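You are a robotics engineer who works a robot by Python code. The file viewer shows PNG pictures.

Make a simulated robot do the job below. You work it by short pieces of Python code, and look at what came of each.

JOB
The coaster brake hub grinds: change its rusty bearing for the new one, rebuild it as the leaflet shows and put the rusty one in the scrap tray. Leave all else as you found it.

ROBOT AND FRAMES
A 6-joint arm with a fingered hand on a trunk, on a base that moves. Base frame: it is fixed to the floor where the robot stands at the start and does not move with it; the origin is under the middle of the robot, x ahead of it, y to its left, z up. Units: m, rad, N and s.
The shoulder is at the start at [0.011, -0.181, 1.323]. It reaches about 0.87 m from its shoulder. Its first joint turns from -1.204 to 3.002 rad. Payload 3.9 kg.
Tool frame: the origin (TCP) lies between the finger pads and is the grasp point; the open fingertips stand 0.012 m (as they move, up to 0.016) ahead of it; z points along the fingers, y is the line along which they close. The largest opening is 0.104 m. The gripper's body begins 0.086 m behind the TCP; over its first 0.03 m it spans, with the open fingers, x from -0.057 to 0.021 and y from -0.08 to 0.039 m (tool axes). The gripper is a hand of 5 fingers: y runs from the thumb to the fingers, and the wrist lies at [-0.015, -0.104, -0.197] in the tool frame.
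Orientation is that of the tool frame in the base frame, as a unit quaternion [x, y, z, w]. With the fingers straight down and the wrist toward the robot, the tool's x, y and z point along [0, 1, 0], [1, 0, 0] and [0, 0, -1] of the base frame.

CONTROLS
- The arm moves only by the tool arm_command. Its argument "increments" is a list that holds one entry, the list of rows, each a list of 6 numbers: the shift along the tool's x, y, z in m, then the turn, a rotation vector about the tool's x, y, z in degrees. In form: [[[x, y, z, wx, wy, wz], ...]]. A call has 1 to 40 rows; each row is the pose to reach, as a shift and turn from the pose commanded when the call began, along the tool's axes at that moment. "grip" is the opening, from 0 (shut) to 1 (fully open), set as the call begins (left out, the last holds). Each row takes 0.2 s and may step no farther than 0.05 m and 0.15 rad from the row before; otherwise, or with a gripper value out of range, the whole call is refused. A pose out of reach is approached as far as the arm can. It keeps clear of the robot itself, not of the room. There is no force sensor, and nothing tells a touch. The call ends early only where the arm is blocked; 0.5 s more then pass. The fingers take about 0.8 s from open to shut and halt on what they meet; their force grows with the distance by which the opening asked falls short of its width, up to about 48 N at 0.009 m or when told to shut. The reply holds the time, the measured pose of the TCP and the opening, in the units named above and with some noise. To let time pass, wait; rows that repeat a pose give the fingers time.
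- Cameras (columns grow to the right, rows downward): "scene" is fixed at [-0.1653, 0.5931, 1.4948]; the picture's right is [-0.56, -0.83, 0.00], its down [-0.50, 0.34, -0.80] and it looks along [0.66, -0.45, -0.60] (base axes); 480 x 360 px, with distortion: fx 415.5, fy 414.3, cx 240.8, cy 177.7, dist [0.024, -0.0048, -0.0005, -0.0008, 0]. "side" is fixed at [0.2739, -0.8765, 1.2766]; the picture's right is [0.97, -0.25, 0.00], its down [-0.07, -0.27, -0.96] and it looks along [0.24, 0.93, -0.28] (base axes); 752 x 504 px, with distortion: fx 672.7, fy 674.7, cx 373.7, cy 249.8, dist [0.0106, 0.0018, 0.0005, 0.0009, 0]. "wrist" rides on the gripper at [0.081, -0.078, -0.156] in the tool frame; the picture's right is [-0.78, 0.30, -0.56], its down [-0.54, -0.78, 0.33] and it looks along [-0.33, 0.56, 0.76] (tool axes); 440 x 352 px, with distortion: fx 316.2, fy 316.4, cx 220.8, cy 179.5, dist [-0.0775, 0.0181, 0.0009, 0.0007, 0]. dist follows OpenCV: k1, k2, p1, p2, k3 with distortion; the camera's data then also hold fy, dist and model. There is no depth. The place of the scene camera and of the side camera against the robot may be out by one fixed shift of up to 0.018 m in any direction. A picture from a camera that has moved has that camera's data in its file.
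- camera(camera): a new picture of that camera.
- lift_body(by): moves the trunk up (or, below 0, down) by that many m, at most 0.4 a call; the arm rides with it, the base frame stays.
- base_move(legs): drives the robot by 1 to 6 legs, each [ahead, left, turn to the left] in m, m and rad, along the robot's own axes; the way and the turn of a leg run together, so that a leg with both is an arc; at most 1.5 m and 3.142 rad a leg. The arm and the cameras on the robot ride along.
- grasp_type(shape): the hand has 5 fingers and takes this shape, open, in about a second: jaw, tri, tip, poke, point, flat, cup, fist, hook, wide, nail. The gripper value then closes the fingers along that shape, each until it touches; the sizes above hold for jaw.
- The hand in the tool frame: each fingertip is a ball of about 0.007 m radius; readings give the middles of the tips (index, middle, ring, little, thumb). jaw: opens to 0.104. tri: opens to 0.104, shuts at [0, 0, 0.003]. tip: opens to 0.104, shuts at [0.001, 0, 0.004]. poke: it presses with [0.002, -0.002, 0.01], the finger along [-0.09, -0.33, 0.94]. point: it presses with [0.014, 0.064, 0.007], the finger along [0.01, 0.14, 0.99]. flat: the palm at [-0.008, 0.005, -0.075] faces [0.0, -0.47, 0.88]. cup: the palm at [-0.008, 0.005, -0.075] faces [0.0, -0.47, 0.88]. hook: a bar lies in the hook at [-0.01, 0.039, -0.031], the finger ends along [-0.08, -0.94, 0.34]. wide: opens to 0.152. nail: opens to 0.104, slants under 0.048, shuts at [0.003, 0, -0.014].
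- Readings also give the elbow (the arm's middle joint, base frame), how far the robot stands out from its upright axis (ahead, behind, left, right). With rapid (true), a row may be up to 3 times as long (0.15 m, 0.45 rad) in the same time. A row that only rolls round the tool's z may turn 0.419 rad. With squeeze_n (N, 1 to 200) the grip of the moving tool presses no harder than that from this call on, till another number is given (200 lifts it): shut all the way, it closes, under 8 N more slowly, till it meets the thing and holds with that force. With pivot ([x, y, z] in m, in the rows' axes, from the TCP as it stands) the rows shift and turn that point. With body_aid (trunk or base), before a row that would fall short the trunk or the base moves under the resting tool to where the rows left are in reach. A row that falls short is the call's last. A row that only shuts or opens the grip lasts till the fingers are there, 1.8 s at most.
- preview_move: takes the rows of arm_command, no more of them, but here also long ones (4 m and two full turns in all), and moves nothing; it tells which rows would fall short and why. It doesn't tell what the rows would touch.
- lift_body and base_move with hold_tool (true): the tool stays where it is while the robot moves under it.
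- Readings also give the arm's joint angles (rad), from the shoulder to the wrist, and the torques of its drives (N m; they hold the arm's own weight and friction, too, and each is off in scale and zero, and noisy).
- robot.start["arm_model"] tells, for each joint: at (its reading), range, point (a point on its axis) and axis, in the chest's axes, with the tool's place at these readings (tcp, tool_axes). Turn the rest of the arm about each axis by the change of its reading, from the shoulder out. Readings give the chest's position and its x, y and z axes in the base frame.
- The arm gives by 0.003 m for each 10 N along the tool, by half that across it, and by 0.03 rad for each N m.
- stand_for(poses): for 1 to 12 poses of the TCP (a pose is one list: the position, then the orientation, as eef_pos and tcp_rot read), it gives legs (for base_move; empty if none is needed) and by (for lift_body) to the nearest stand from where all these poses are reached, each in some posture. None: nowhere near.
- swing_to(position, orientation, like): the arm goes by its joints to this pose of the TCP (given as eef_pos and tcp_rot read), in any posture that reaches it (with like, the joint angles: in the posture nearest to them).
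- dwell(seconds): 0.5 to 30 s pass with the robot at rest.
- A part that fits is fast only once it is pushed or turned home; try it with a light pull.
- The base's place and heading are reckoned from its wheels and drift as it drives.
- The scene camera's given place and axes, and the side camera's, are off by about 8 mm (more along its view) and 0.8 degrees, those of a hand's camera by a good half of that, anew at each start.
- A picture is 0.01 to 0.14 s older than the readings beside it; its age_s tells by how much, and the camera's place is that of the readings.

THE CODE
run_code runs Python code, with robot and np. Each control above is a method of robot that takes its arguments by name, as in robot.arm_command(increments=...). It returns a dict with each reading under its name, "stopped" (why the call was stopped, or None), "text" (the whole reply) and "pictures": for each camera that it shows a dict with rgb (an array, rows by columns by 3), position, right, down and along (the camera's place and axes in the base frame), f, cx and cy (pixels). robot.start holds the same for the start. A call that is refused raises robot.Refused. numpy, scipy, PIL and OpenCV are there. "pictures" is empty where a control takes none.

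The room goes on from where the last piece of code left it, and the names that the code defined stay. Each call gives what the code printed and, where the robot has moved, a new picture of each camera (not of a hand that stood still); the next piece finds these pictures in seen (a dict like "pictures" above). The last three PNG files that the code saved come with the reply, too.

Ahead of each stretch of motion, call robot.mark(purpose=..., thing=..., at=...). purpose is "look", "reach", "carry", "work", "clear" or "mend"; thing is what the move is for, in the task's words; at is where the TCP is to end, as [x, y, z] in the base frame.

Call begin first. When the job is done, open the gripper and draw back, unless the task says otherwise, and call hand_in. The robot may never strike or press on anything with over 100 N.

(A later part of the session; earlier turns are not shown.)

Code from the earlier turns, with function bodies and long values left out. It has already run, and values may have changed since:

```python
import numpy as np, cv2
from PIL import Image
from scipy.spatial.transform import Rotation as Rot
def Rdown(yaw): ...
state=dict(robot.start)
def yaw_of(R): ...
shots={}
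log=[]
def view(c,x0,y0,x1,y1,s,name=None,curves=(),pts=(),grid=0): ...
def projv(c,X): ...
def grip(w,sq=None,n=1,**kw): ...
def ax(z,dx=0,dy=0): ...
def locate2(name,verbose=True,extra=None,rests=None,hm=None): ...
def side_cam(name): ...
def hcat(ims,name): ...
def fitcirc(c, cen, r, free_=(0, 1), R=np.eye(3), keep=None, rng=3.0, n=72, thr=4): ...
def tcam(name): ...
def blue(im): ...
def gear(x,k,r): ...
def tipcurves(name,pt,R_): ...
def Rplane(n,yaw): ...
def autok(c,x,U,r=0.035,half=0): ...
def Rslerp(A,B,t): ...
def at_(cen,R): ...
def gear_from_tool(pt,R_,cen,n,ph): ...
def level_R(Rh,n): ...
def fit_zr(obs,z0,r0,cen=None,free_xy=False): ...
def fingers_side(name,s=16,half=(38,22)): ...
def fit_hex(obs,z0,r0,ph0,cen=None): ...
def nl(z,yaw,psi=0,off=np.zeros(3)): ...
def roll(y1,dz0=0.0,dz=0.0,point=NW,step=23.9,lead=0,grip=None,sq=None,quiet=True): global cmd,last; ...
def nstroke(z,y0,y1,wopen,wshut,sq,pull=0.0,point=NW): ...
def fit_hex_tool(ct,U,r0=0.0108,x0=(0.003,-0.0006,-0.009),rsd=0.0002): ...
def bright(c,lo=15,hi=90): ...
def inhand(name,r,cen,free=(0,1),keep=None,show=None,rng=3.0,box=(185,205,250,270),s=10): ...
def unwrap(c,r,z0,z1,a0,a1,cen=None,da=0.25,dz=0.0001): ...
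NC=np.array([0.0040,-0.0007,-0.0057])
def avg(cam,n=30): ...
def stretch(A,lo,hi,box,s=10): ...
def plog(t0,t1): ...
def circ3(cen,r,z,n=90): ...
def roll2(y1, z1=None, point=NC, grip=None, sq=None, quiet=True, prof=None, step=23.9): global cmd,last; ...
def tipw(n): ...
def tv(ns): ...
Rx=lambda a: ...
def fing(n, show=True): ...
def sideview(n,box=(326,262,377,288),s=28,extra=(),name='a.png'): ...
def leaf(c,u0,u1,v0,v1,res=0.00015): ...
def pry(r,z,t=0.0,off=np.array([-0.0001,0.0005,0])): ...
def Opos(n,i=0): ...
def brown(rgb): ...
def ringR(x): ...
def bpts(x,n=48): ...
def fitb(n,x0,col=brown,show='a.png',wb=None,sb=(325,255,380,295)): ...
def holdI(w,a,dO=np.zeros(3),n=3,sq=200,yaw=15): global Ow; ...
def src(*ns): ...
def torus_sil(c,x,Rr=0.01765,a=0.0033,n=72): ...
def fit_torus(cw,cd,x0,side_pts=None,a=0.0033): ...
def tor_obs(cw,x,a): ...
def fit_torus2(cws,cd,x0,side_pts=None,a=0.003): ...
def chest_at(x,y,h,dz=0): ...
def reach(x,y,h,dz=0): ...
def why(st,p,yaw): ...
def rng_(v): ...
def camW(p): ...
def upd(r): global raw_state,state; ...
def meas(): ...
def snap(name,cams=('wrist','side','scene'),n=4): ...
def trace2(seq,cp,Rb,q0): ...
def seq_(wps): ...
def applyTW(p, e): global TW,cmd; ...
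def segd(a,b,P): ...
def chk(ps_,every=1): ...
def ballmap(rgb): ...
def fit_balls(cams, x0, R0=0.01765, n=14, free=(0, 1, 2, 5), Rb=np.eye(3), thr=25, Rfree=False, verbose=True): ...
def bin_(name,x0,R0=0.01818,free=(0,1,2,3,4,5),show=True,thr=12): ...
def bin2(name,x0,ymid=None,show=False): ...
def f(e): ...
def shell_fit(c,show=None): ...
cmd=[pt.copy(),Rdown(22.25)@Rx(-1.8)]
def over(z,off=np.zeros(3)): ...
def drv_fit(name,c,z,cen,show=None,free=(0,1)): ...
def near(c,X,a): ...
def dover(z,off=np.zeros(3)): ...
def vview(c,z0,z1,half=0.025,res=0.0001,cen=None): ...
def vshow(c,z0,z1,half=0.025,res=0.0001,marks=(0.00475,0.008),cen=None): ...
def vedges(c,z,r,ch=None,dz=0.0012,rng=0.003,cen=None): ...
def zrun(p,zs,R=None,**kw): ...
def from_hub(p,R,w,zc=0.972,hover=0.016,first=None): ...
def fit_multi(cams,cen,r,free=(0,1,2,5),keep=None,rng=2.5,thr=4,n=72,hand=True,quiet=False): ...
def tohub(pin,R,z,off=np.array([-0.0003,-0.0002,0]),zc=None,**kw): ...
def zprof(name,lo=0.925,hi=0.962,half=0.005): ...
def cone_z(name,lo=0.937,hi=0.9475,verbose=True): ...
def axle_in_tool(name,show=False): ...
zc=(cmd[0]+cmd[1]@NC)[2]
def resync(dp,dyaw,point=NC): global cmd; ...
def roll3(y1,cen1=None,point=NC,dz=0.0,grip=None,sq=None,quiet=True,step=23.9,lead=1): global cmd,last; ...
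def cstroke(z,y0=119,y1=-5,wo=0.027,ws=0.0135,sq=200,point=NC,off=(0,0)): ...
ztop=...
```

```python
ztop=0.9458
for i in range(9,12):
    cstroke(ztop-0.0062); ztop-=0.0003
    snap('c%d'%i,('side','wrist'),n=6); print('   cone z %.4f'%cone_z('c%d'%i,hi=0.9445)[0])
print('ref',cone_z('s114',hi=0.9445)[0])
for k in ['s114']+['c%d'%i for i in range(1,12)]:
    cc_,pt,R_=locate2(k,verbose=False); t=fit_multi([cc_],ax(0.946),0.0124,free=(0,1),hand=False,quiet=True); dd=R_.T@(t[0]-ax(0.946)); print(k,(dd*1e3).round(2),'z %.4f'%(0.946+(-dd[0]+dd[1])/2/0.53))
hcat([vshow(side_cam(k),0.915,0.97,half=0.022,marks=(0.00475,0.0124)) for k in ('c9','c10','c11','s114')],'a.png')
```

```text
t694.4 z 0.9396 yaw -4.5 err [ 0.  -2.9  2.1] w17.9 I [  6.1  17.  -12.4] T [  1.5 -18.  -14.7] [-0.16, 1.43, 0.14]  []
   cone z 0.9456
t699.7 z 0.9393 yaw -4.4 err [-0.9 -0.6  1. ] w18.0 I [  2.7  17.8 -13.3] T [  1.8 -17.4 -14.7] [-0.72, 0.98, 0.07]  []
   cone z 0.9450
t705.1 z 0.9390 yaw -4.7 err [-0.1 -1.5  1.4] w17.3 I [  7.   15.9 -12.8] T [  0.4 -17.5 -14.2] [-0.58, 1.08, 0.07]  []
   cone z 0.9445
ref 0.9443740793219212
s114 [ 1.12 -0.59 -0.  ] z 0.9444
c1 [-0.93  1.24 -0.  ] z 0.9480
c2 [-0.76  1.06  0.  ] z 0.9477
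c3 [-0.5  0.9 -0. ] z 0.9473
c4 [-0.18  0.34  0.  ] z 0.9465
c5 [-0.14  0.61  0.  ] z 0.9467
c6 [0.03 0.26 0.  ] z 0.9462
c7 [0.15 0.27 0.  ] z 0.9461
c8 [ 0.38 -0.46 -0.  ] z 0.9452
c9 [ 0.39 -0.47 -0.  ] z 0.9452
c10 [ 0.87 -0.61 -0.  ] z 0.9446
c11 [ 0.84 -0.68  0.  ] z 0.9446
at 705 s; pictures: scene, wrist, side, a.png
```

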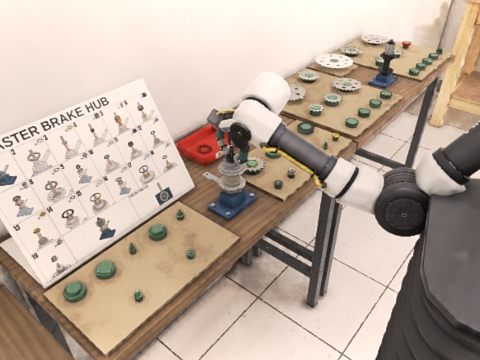

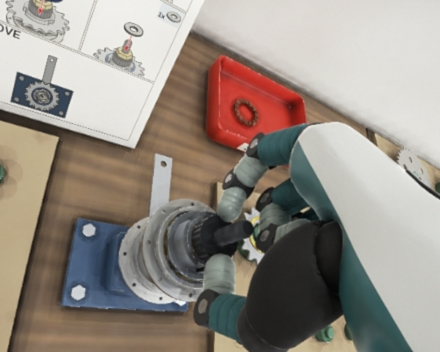

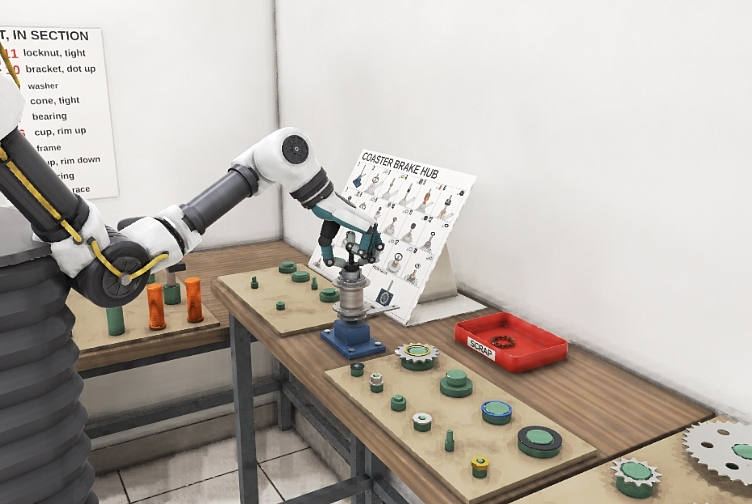

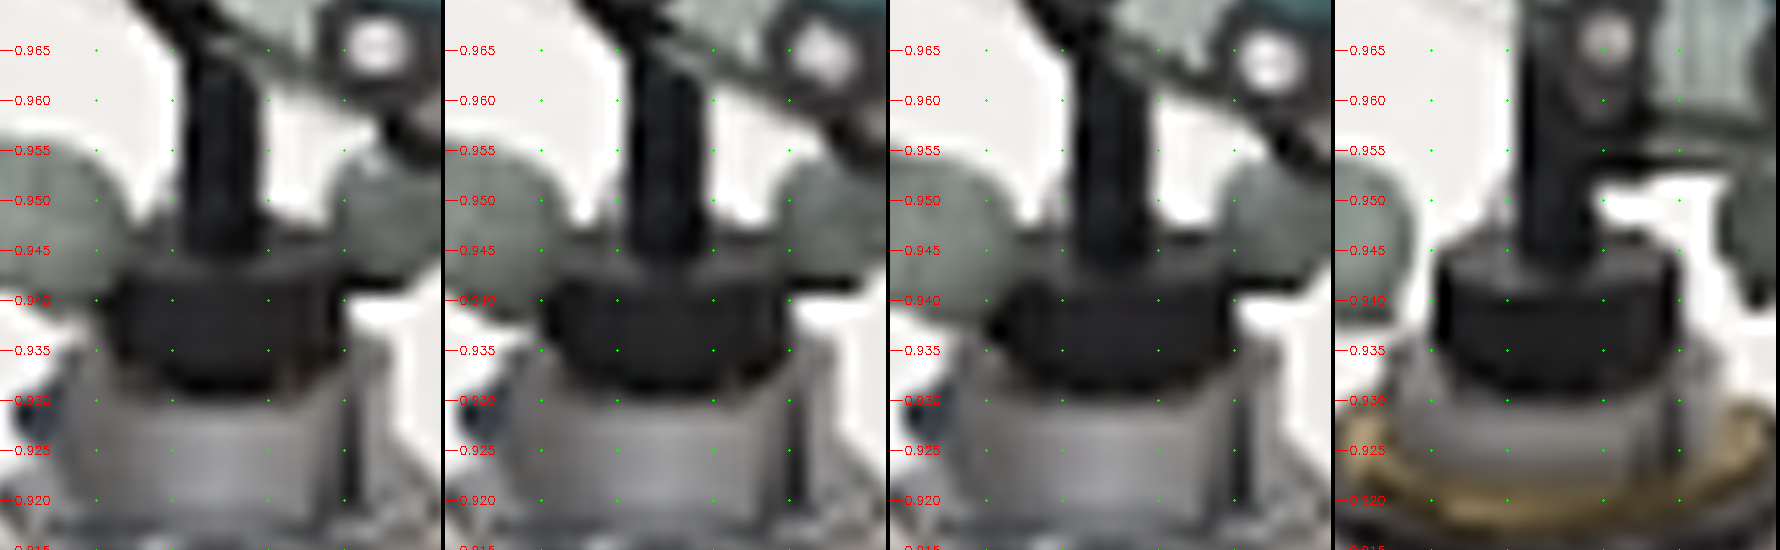

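```python
plog(338,416)
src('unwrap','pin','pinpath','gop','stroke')
```

```text
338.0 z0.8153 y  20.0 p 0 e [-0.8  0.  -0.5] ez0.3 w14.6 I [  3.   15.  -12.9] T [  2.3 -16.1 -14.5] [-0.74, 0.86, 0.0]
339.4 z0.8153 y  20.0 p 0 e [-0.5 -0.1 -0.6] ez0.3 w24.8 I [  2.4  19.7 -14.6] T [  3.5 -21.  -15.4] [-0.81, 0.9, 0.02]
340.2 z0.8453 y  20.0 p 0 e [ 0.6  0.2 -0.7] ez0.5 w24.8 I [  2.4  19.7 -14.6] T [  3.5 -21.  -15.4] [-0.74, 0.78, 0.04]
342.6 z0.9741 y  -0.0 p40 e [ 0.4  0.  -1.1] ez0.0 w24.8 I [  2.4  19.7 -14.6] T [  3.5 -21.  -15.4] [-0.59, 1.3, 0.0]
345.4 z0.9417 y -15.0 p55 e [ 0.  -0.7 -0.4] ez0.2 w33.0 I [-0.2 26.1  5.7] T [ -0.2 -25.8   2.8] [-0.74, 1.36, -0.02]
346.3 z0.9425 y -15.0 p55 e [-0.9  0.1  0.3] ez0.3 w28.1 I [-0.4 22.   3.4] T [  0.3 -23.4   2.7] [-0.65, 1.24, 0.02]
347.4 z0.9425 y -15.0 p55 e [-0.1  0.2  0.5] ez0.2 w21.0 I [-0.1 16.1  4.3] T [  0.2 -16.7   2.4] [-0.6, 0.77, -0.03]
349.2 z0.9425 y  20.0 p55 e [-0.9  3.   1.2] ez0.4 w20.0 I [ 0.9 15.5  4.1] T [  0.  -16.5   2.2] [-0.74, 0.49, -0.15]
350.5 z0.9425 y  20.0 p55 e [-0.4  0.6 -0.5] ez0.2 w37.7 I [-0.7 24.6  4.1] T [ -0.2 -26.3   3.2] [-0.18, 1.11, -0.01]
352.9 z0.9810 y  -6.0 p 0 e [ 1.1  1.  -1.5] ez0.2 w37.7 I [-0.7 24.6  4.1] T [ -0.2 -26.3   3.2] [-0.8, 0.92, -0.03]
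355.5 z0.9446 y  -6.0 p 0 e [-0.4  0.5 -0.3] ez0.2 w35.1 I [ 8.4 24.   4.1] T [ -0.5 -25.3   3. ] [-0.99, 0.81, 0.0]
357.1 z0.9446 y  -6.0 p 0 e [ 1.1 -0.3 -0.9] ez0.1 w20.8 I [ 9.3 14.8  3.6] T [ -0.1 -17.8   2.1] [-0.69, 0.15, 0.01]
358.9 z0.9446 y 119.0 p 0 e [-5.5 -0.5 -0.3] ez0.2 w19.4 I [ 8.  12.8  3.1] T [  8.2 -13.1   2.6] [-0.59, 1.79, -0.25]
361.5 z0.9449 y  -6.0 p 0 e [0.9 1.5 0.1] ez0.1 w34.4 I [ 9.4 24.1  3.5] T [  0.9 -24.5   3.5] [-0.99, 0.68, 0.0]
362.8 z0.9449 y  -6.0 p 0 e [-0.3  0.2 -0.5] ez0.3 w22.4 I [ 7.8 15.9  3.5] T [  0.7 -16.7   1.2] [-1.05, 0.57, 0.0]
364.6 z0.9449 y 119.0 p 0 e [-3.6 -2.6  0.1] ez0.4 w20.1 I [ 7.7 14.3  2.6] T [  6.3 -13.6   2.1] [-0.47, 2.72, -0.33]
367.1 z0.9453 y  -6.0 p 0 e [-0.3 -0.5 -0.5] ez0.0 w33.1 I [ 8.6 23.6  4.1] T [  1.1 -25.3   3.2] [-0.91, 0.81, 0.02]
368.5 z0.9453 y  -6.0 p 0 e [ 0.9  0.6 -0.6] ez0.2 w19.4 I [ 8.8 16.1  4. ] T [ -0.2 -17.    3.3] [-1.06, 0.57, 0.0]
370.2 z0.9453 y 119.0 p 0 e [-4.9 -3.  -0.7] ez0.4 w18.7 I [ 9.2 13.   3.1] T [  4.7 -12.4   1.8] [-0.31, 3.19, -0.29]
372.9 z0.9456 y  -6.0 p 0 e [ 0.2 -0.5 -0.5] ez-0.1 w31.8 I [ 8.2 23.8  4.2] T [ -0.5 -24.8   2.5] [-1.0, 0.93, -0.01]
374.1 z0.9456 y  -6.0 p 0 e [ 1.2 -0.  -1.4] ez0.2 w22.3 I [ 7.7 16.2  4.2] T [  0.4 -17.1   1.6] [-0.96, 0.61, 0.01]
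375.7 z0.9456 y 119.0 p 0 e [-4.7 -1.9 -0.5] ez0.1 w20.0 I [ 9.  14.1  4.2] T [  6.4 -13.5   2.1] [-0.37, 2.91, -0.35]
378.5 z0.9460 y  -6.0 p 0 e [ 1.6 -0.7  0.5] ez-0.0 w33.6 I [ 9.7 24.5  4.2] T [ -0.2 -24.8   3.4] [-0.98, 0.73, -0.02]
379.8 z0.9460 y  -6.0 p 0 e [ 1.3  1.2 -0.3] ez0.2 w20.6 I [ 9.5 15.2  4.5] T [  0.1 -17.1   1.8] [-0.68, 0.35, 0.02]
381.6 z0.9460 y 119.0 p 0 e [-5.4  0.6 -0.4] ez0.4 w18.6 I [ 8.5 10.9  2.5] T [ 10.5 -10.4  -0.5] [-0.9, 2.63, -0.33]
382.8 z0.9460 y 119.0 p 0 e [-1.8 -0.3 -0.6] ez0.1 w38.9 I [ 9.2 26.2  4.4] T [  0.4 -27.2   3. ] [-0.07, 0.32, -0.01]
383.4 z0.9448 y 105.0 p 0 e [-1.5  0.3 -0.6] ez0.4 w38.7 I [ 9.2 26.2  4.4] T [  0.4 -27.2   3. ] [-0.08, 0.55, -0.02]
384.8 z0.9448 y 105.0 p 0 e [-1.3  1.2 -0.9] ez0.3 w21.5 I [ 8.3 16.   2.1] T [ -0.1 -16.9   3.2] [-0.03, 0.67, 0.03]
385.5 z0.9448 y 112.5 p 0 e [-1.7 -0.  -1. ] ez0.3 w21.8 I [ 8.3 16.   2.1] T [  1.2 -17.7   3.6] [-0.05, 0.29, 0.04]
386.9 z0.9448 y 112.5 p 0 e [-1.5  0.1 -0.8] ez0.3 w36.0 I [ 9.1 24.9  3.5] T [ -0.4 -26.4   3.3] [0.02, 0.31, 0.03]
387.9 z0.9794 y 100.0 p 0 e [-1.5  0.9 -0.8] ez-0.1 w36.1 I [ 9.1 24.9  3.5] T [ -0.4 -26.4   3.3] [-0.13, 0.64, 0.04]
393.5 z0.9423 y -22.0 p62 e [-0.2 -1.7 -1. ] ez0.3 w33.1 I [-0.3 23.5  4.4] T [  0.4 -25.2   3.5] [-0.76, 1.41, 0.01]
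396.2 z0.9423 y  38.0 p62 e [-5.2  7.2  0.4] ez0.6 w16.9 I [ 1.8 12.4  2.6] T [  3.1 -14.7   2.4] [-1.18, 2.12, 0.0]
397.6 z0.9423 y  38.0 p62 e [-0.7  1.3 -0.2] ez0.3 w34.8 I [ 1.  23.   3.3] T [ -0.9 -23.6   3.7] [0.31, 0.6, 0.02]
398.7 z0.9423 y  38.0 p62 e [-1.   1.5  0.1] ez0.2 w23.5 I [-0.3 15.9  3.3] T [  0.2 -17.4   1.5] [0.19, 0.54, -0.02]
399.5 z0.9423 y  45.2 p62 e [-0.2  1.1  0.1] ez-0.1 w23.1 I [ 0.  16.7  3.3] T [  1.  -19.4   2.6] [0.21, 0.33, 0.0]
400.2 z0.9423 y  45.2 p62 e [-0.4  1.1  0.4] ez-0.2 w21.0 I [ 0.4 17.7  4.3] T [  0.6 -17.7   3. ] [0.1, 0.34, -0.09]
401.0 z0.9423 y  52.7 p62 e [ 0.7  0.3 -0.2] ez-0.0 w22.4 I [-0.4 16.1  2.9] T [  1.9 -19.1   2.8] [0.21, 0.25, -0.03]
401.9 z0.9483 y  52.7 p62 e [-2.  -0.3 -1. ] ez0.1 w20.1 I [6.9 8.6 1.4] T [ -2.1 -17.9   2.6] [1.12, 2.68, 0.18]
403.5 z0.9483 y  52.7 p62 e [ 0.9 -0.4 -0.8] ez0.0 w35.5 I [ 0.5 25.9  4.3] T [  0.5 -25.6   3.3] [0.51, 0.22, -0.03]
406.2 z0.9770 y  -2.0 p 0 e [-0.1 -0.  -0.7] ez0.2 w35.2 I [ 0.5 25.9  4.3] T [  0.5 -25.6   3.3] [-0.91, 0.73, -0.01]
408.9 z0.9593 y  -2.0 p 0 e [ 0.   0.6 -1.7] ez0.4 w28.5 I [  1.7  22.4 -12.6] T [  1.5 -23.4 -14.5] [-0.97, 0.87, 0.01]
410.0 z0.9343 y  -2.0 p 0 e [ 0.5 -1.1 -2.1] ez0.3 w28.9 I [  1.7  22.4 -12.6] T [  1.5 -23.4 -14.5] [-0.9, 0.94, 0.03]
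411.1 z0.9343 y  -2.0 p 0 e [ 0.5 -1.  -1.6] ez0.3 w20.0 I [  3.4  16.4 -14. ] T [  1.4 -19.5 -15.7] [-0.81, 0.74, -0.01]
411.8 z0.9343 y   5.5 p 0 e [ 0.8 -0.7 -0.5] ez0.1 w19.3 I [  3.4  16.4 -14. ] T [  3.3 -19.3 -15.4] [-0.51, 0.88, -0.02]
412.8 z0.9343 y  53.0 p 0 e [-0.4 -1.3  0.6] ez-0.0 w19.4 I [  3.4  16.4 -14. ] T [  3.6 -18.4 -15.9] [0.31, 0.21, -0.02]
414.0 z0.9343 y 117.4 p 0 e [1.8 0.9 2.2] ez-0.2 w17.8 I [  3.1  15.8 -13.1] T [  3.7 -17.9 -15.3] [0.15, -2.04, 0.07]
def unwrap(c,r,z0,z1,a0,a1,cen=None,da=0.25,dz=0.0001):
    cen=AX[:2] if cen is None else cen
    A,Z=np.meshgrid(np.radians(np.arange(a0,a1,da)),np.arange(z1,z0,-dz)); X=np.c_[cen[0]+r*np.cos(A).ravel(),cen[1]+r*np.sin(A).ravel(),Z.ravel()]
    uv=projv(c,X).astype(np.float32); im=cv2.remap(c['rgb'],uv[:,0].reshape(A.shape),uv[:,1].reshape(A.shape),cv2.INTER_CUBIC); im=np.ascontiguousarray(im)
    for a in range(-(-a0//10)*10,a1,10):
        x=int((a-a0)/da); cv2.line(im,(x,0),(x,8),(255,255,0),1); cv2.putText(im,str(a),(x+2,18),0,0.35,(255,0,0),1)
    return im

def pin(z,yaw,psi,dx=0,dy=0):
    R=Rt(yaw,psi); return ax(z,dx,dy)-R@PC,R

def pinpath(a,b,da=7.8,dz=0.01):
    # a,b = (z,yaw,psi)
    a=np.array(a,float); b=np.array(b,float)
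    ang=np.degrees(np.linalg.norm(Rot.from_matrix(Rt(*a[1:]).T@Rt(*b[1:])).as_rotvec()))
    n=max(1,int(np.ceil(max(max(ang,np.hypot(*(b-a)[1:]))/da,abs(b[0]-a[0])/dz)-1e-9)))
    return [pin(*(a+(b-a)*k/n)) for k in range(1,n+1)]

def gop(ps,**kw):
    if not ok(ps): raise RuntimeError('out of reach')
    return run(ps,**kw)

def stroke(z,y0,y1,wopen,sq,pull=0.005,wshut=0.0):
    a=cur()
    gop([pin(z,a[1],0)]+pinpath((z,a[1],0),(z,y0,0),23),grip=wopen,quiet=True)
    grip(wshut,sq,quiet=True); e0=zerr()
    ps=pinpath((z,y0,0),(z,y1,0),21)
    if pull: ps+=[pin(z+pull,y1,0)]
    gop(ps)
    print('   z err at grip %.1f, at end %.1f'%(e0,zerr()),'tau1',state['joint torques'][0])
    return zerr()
at 705 s; pictures: none, as the robot has not moved
```

```python
def knurl(name,ztop=0.9444,show=False):
    cc_,pt,R_=locate2(name,verbose=False); t=fit_multi([cc_],ax(ztop),0.0124,free=(0,1),hand=False,quiet=True)
    y=yaw_of(R_); a0=int(round(y+75)); a1=a0+90
    A,Z=np.meshgrid(np.radians(np.arange(a0,a1,0.25)),np.arange(ztop-0.001,ztop-0.007,-0.0001)); X=np.c_[t[0][0]+0.0124*np.cos(A).ravel(),t[0][1]+0.0124*np.sin(A).ravel(),Z.ravel()]
    uv=projv(cc_,X).astype(np.float32); g=cv2.remap(cc_['rgb'].astype(np.float32).mean(2),uv[:,0].reshape(A.shape),uv[:,1].reshape(A.shape),cv2.INTER_CUBIC)
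    pr=np.log(g.mean(0)); pr=pr-cv2.GaussianBlur(pr[None],(0,0),30)[0]; a=np.degrees(A[0]); w=np.hanning(len(a))
    return a,pr*w,g,y
ims=[]
for k in ('c8','c9','c10','c11','c3a','c3b'):
    a,pr,g,y=knurl(k,{'c8':0.9455,'c9':0.9452,'c10':0.9449,'c11':0.9446}.get(k,0.9476)); ns=np.arange(16,48); F=[(pr*np.exp(-1j*n*np.radians(a))).sum() for n in ns]; i=int(np.argmax(np.abs(F)))
    print(k,'n',ns[i],'amp %.2f'%abs(F[i]),[(int(n),round(abs(f),1)) for n,f in zip(ns,F) if n in (20,24,28,30,32,36)])
    ims.append(np.clip((g-15)*4,0,255).astype(np.uint8))
Image.fromarray(np.vstack(ims)).resize((1080,len(ims)*180),Image.BICUBIC).save('a.png')
```

```text
c8 n 22 amp 12.85 [(20, np.float64(10.8)), (24, np.float64(12.2)), (28, np.float64(7.0)), (30, np.float64(3.7)), (32, np.float64(1.3)), (36, np.float64(0.9))]
c9 n 21 amp 10.02 [(20, np.float64(9.6)), (24, np.float64(8.0)), (28, np.float64(6.1)), (30, np.float64(3.5)), (32, np.float64(0.9)), (36, np.float64(1.2))]
c10 n 22 amp 15.78 [(20, np.float64(12.9)), (24, np.float64(14.9)), (28, np.float64(7.0)), (30, np.float64(3.0)), (32, np.float64(0.6)), (36, np.float64(0.6))]
c11 n 23 amp 17.02 [(20, np.float64(13.9)), (24, np.float64(16.3)), (28, np.float64(7.9)), (30, np.float64(3.0)), (32, np.float64(1.0)), (36, np.float64(0.9))]
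c3a n 23 amp 15.10 [(20, np.float64(13.2)), (24, np.float64(14.6)), (28, np.float64(9.0)), (30, np.float64(5.2)), (32, np.float64(2.2)), (36, np.float64(0.7))]
c3b n 23 amp 5.43 [(20, np.float64(5.0)), (24, np.float64(5.3)), (28, np.float64(4.6)), (30, np.float64(4.1)), (32, np.float64(3.6)), (36, np.float64(3.0))]
at 705 s; pictures: a.png
```

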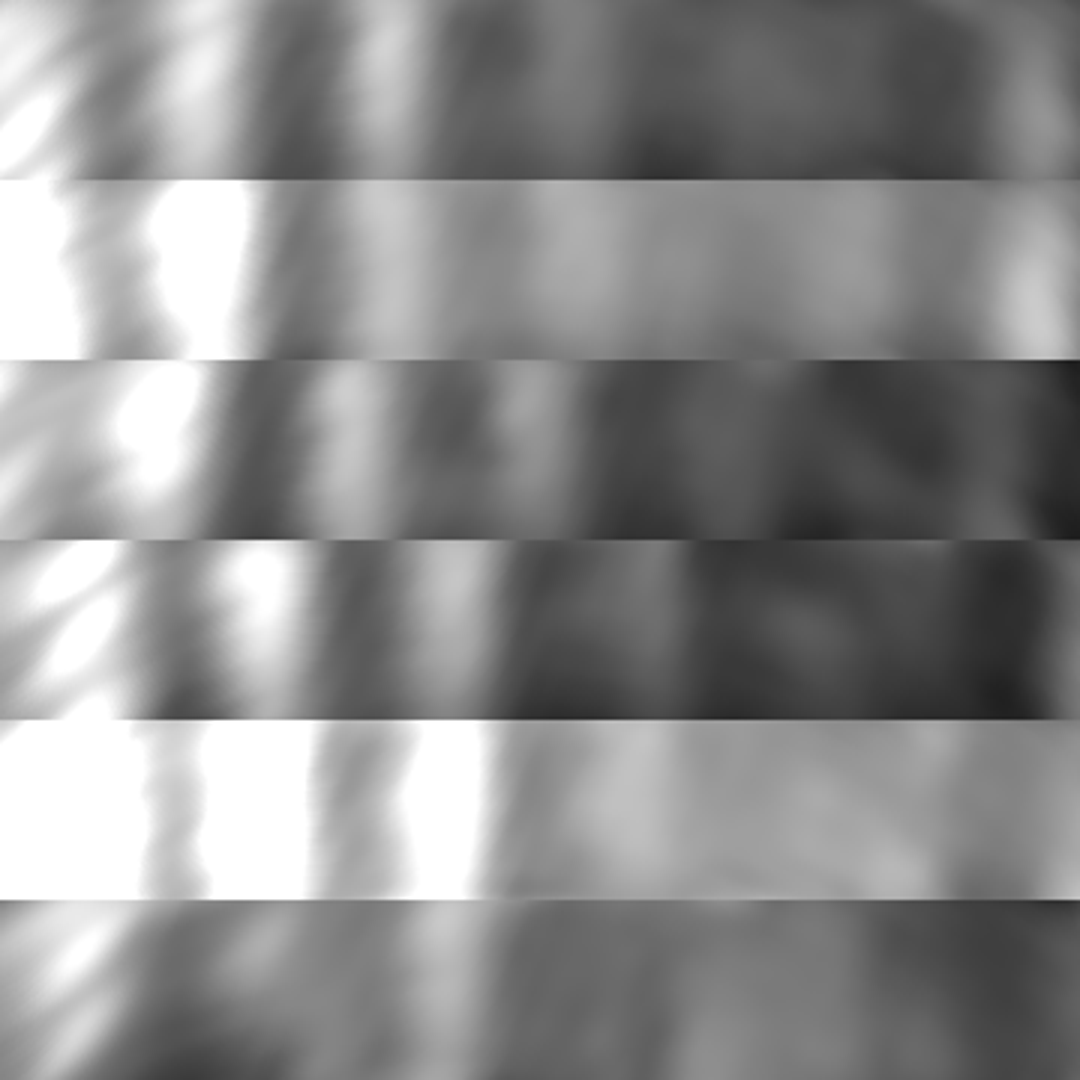

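```python
def kphase(name,ztop=0.9443):
    a,pr,g,y=knurl(name,ztop); F=(pr*np.exp(-1j*24*np.radians(a))).sum(); return (-np.degrees(np.angle(F))/24)%15,abs(F),y,g
KL=[]
def kstep(y1,name,point=NC):
    if y1 is not None: roll3(y1,None,point,quiet=False)
    snap(name,('wrist','side'),n=4); ph,am,y,g=kphase(name)
    if KL: print('   hand %.1f, ribs moved %.1f (mod 15), amp %.0f'%(y-KL[-1][2],-((KL[-1][0]-ph+3)%15-3),am))
    KL.append((ph,am,y,g)); return None if len(KL)<2 else (KL[-2][0]-ph+3)%15-3
KL.append(kphase('c11'))
roll3(119,ax(0.9445-0.0064),NC,grip=0.027,sq=200); grip(0.0125,200)
kstep(None,'k0')
for i,y in enumerate((95.2,71.4,47.6,23.8,0)):
    mv=kstep(y,'k%d'%(i+1))
    if abs(mv)<2.5: break
Image.fromarray(np.vstack([np.clip((k[3]-15)*3,0,255).astype(np.uint8) for k in KL])).resize((1080,len(KL)*120),Image.BICUBIC).save('a.png')
```

```text
t708.9 [0.4909 0.1642 0.9341] yaw 119.4 err [-1.3 -2.3  1.7] [-0.22  0.08  0.38] w17.8 I [  3.   17.  -12.6] T [  3.  -16.6 -14. ] 
   hand 124.0, ribs moved -9.5 (mod 15), amp 17
t709.6 z 0.9381 yaw 95.7 err [-1.8 -0.8  1.8] w16.8 I [  1.9  16.1 -13. ] T [  2.7 -17.6 -13.5] [0.34, 0.41, 0.06]  []
   hand -23.6, ribs moved -3.7 (mod 15), amp 7
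t710.3 z 0.9381 yaw 71.9 err [-2.3  0.3  0.8] w17.2 I [  5.5  16.3 -13.1] T [  1.3 -17.4 -13.9] [-0.18, 0.69, 0.06]  []
   hand -23.8, ribs moved -1.3 (mod 15), amp 5
at 710 s; pictures: scene, wrist, side, a.png
```

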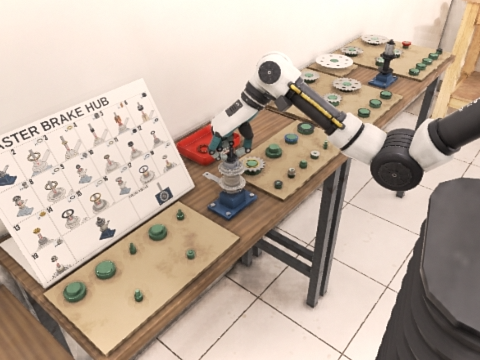

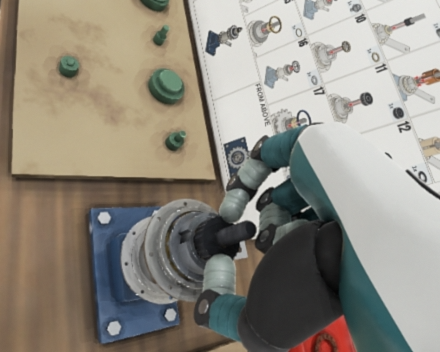

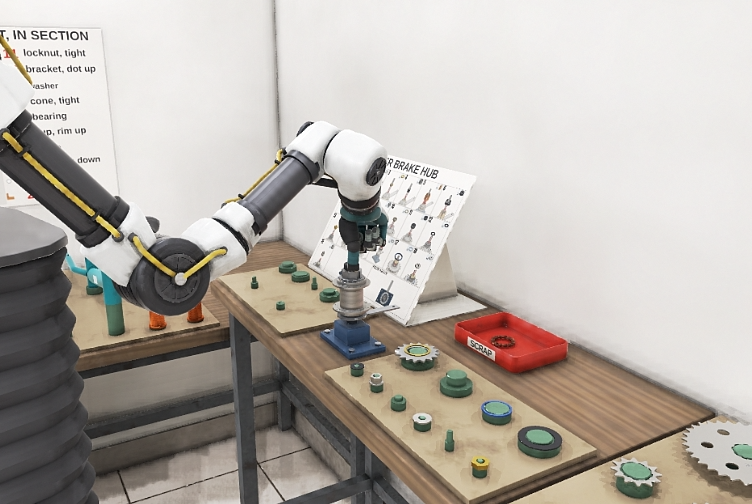

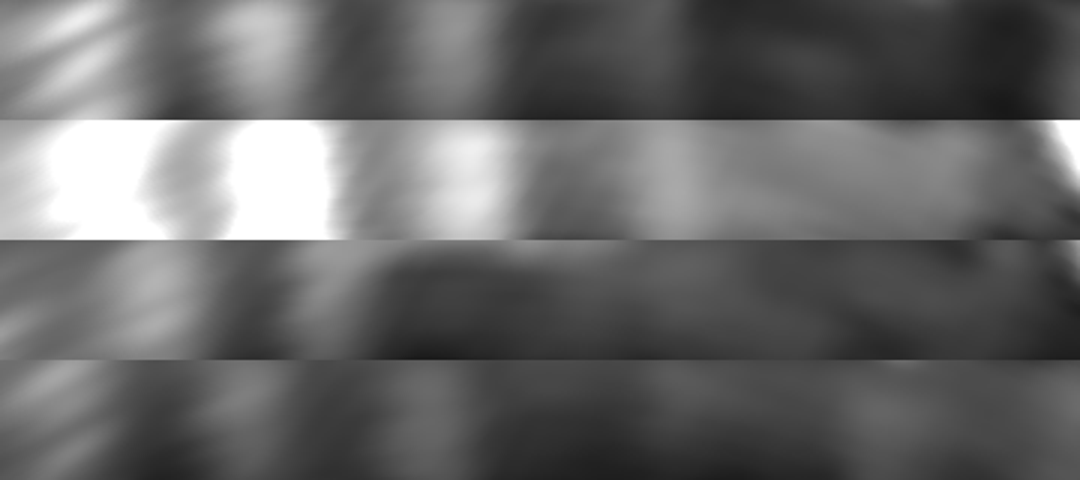

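```python
kstep(64.4,'k3'); kstep(57.4,'k4')
Image.fromarray(np.vstack([np.clip((k[3]-15)*4,0,255).astype(np.uint8) for k in KL[-4:]])).resize((1080,4*140),Image.BICUBIC).save('a.png')
hcat([view(bright(tcam(k),5,110),185,205,255,275,8) for k in ('k2','k3','k4')],'b.png')
```

```text
t711.0 z 0.9381 yaw 64.9 err [-1.9 -0.6  1. ] w17.2 I [  3.3  16.  -13. ] T [  1.3 -17.4 -13.9] [-0.32, 0.75, 0.05]  []
   hand -7.0, ribs moved -6.9 (mod 15), amp 1
t711.6 z 0.9381 yaw 58.1 err [-2.1 -1.   0.8] w17.2 I [  1.9  15.8 -13.2] T [  1.6 -18.1 -13.4] [-0.37, 0.67, 0.1]  []
   hand -6.8, ribs moved -0.3 (mod 15), amp 9
at 712 s; pictures: scene, wrist, side, a.png, b.png
```

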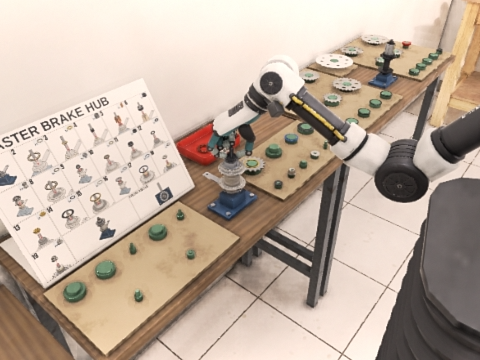

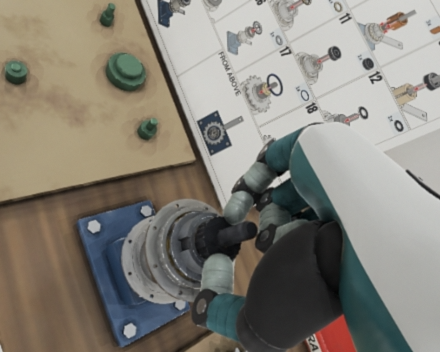

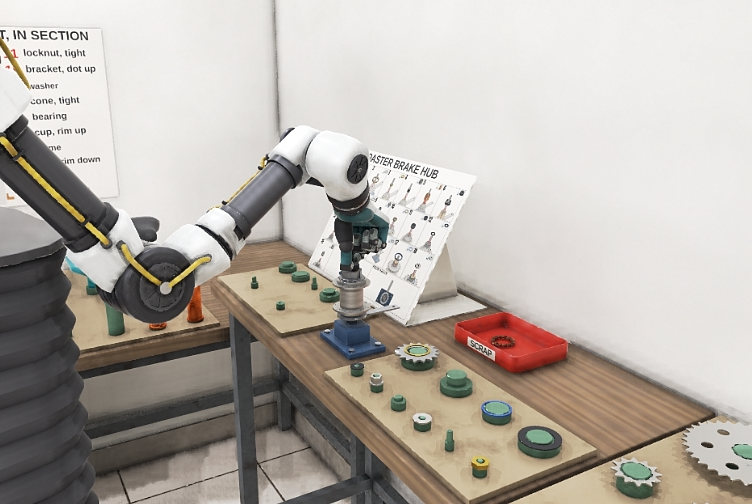

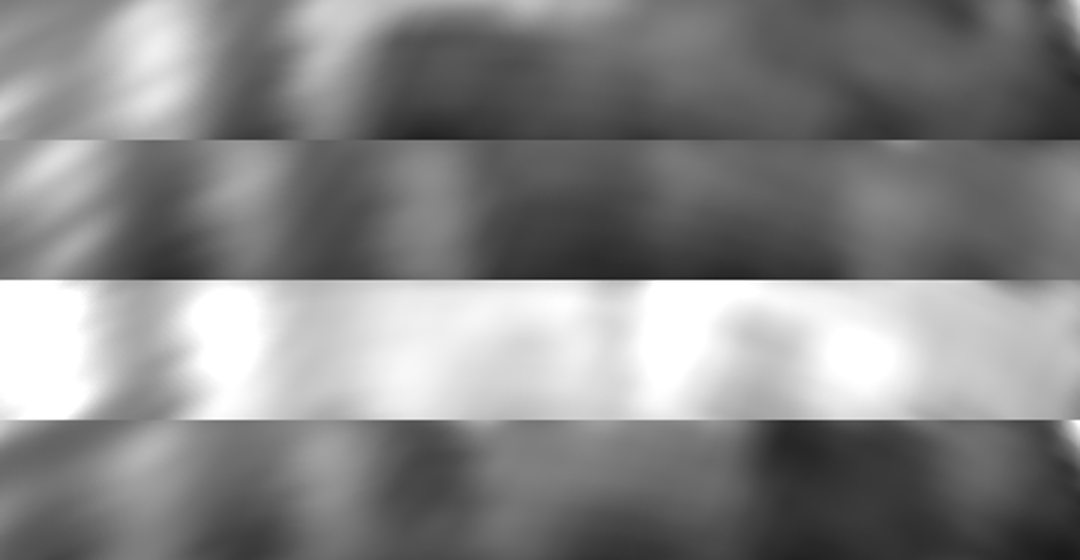

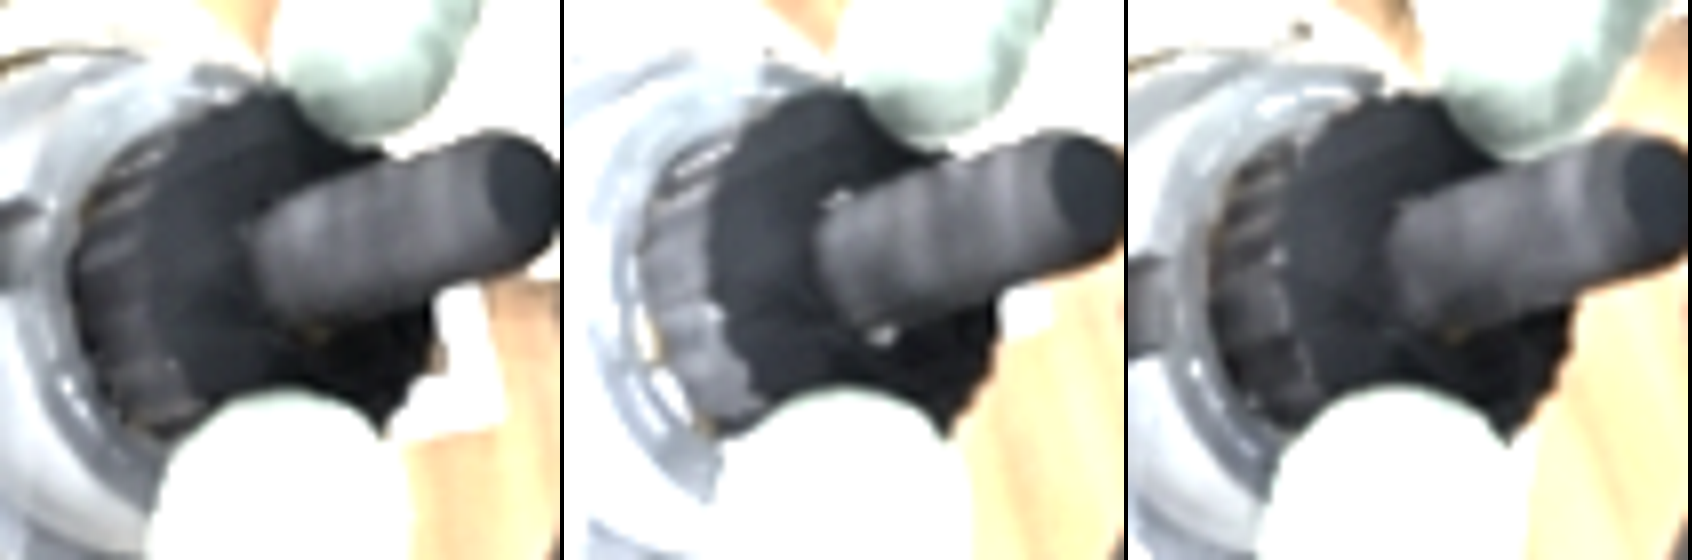

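```python
roll3(-5,None,NC,quiet=False)
def cz(k):
    cc_,pt,R_=locate2(k,verbose=False); t=fit_multi([cc_],ax(0.946),0.0124,free=(0,1),hand=False,quiet=True); dd=R_.T@(t[0]-ax(0.946))
    print(k,'side %.4f wrist %.4f'%(cone_z(k,hi=0.9445)[0],0.946+(-dd[0]+dd[1])/2/0.53),'ribs %.1f amp %.0f yaw %.1f'%kphase(k)[:3])
snap('c12',('side','wrist'),n=8); cz('c11'); cz('c12')
hcat([vshow(side_cam(k),0.915,0.97,half=0.022,marks=(0.00475,0.0124)) for k in ('c11','c12','s114')],'a.png')
```

```text
t712.7 z 0.9381 yaw -4.7 err [ 0.6 -5.5  0.3] w16.4 I [  3.2  14.9 -14.3] T [ -2.5 -16.4 -14.4] [0.21, 1.26, 0.28]  []
c11 side 0.9445 wrist 0.9446 ribs 2.9 amp 16 yaw -4.7
c12 side 0.9440 wrist 0.9443 ribs 12.2 amp 12 yaw -4.5
at 713 s; pictures: scene, wrist, side, a.png
```

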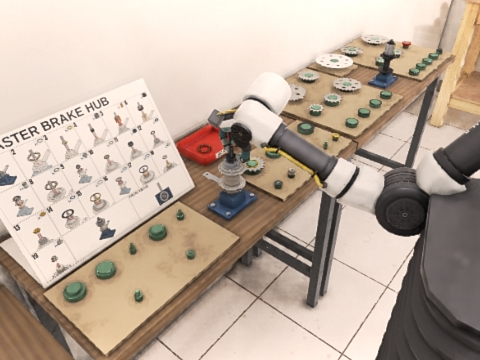

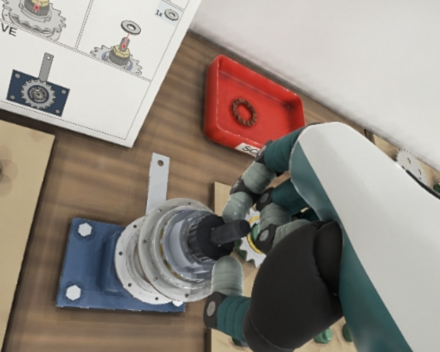

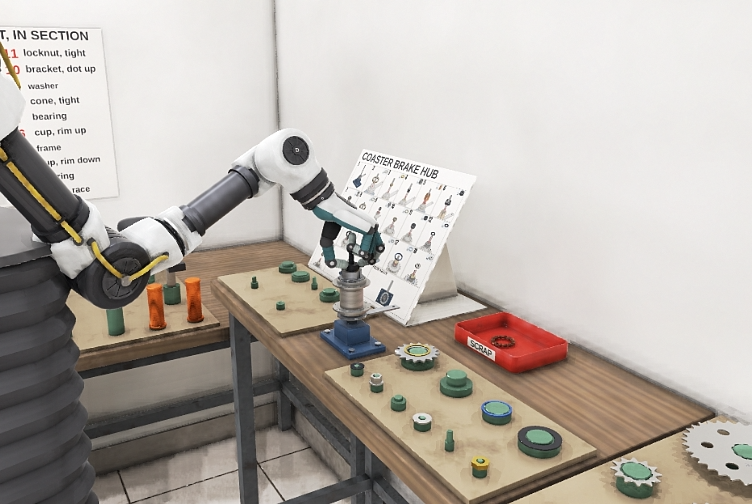

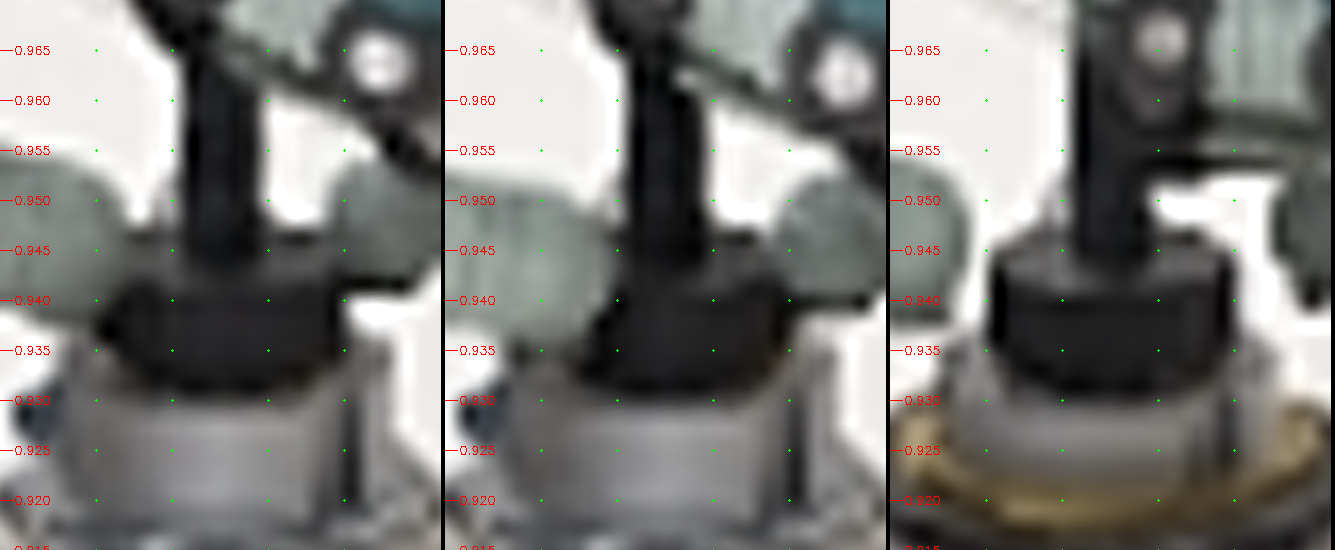

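```python
grip(0.027,200); snap('c12o',('side','wrist'),n=8); cz('c12o')
roll3(33,ax(0.9442-0.0064),NC); grip(0.009,200)
roll3(14,None,NC,quiet=False); roll3(-5,None,NC,quiet=False)
grip(0.027,200); snap('c13o',('side','wrist'),n=8); cz('c13o')
hcat([view(bright(tcam(k),5,110),185,205,255,275,10) for k in ('c12o','c13o')],'b.png')
Image.fromarray(np.vstack([np.clip((kphase(k)[3]-15)*3,0,255).astype(np.uint8) for k in ('c12o','c13o')])).resize((1080,2*140),Image.BICUBIC).save('a.png')
```

```text
t714.1 [0.4897 0.159  0.9331] yaw -4.7 err [ 0.3 -0.9  0.7] [-0.14 -0.37  0.26] w26.6 I [  3.2  20.8 -13.6] T [  0.  -21.1 -15.4] 
c12o side 0.9443 wrist 0.9443 ribs 12.1 amp 8 yaw -4.7
t716.4 [0.4898 0.1596 0.9327] yaw 33.4 err [-2.1 -1.3  0.6] [-0.21 -0.08  0.37] w18.7 I [  2.4  18.1 -13.1] T [  1.9 -16.9 -14.9] 
t717.1 z 0.9378 yaw 14.9 err [-3.7  0.4  2.7] w18.1 I [  2.8  18.7 -12.7] T [ -3.3 -15.8 -15.1] [-1.48, 1.63, 0.12]  []
t717.8 z 0.9378 yaw -4.0 err [-1.8 -1.6  2.6] w17.5 I [  2.3  18.1 -14.5] T [ -3.1 -15.2 -14.8] [-0.68, 1.56, 0.31]  []
t719.2 [0.4888 0.1594 0.9326] yaw -4.5 err [-0.6 -0.5  0.5] [-0.09 -0.25  0.48] w26.8 I [  4.   19.9 -13.7] T [ -0.2 -21.3 -15.2] 
c13o side 0.9443 wrist 0.9440 ribs 11.9 amp 13 yaw -4.5
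at 719 s; pictures: scene, wrist, side, b.png, a.png
```

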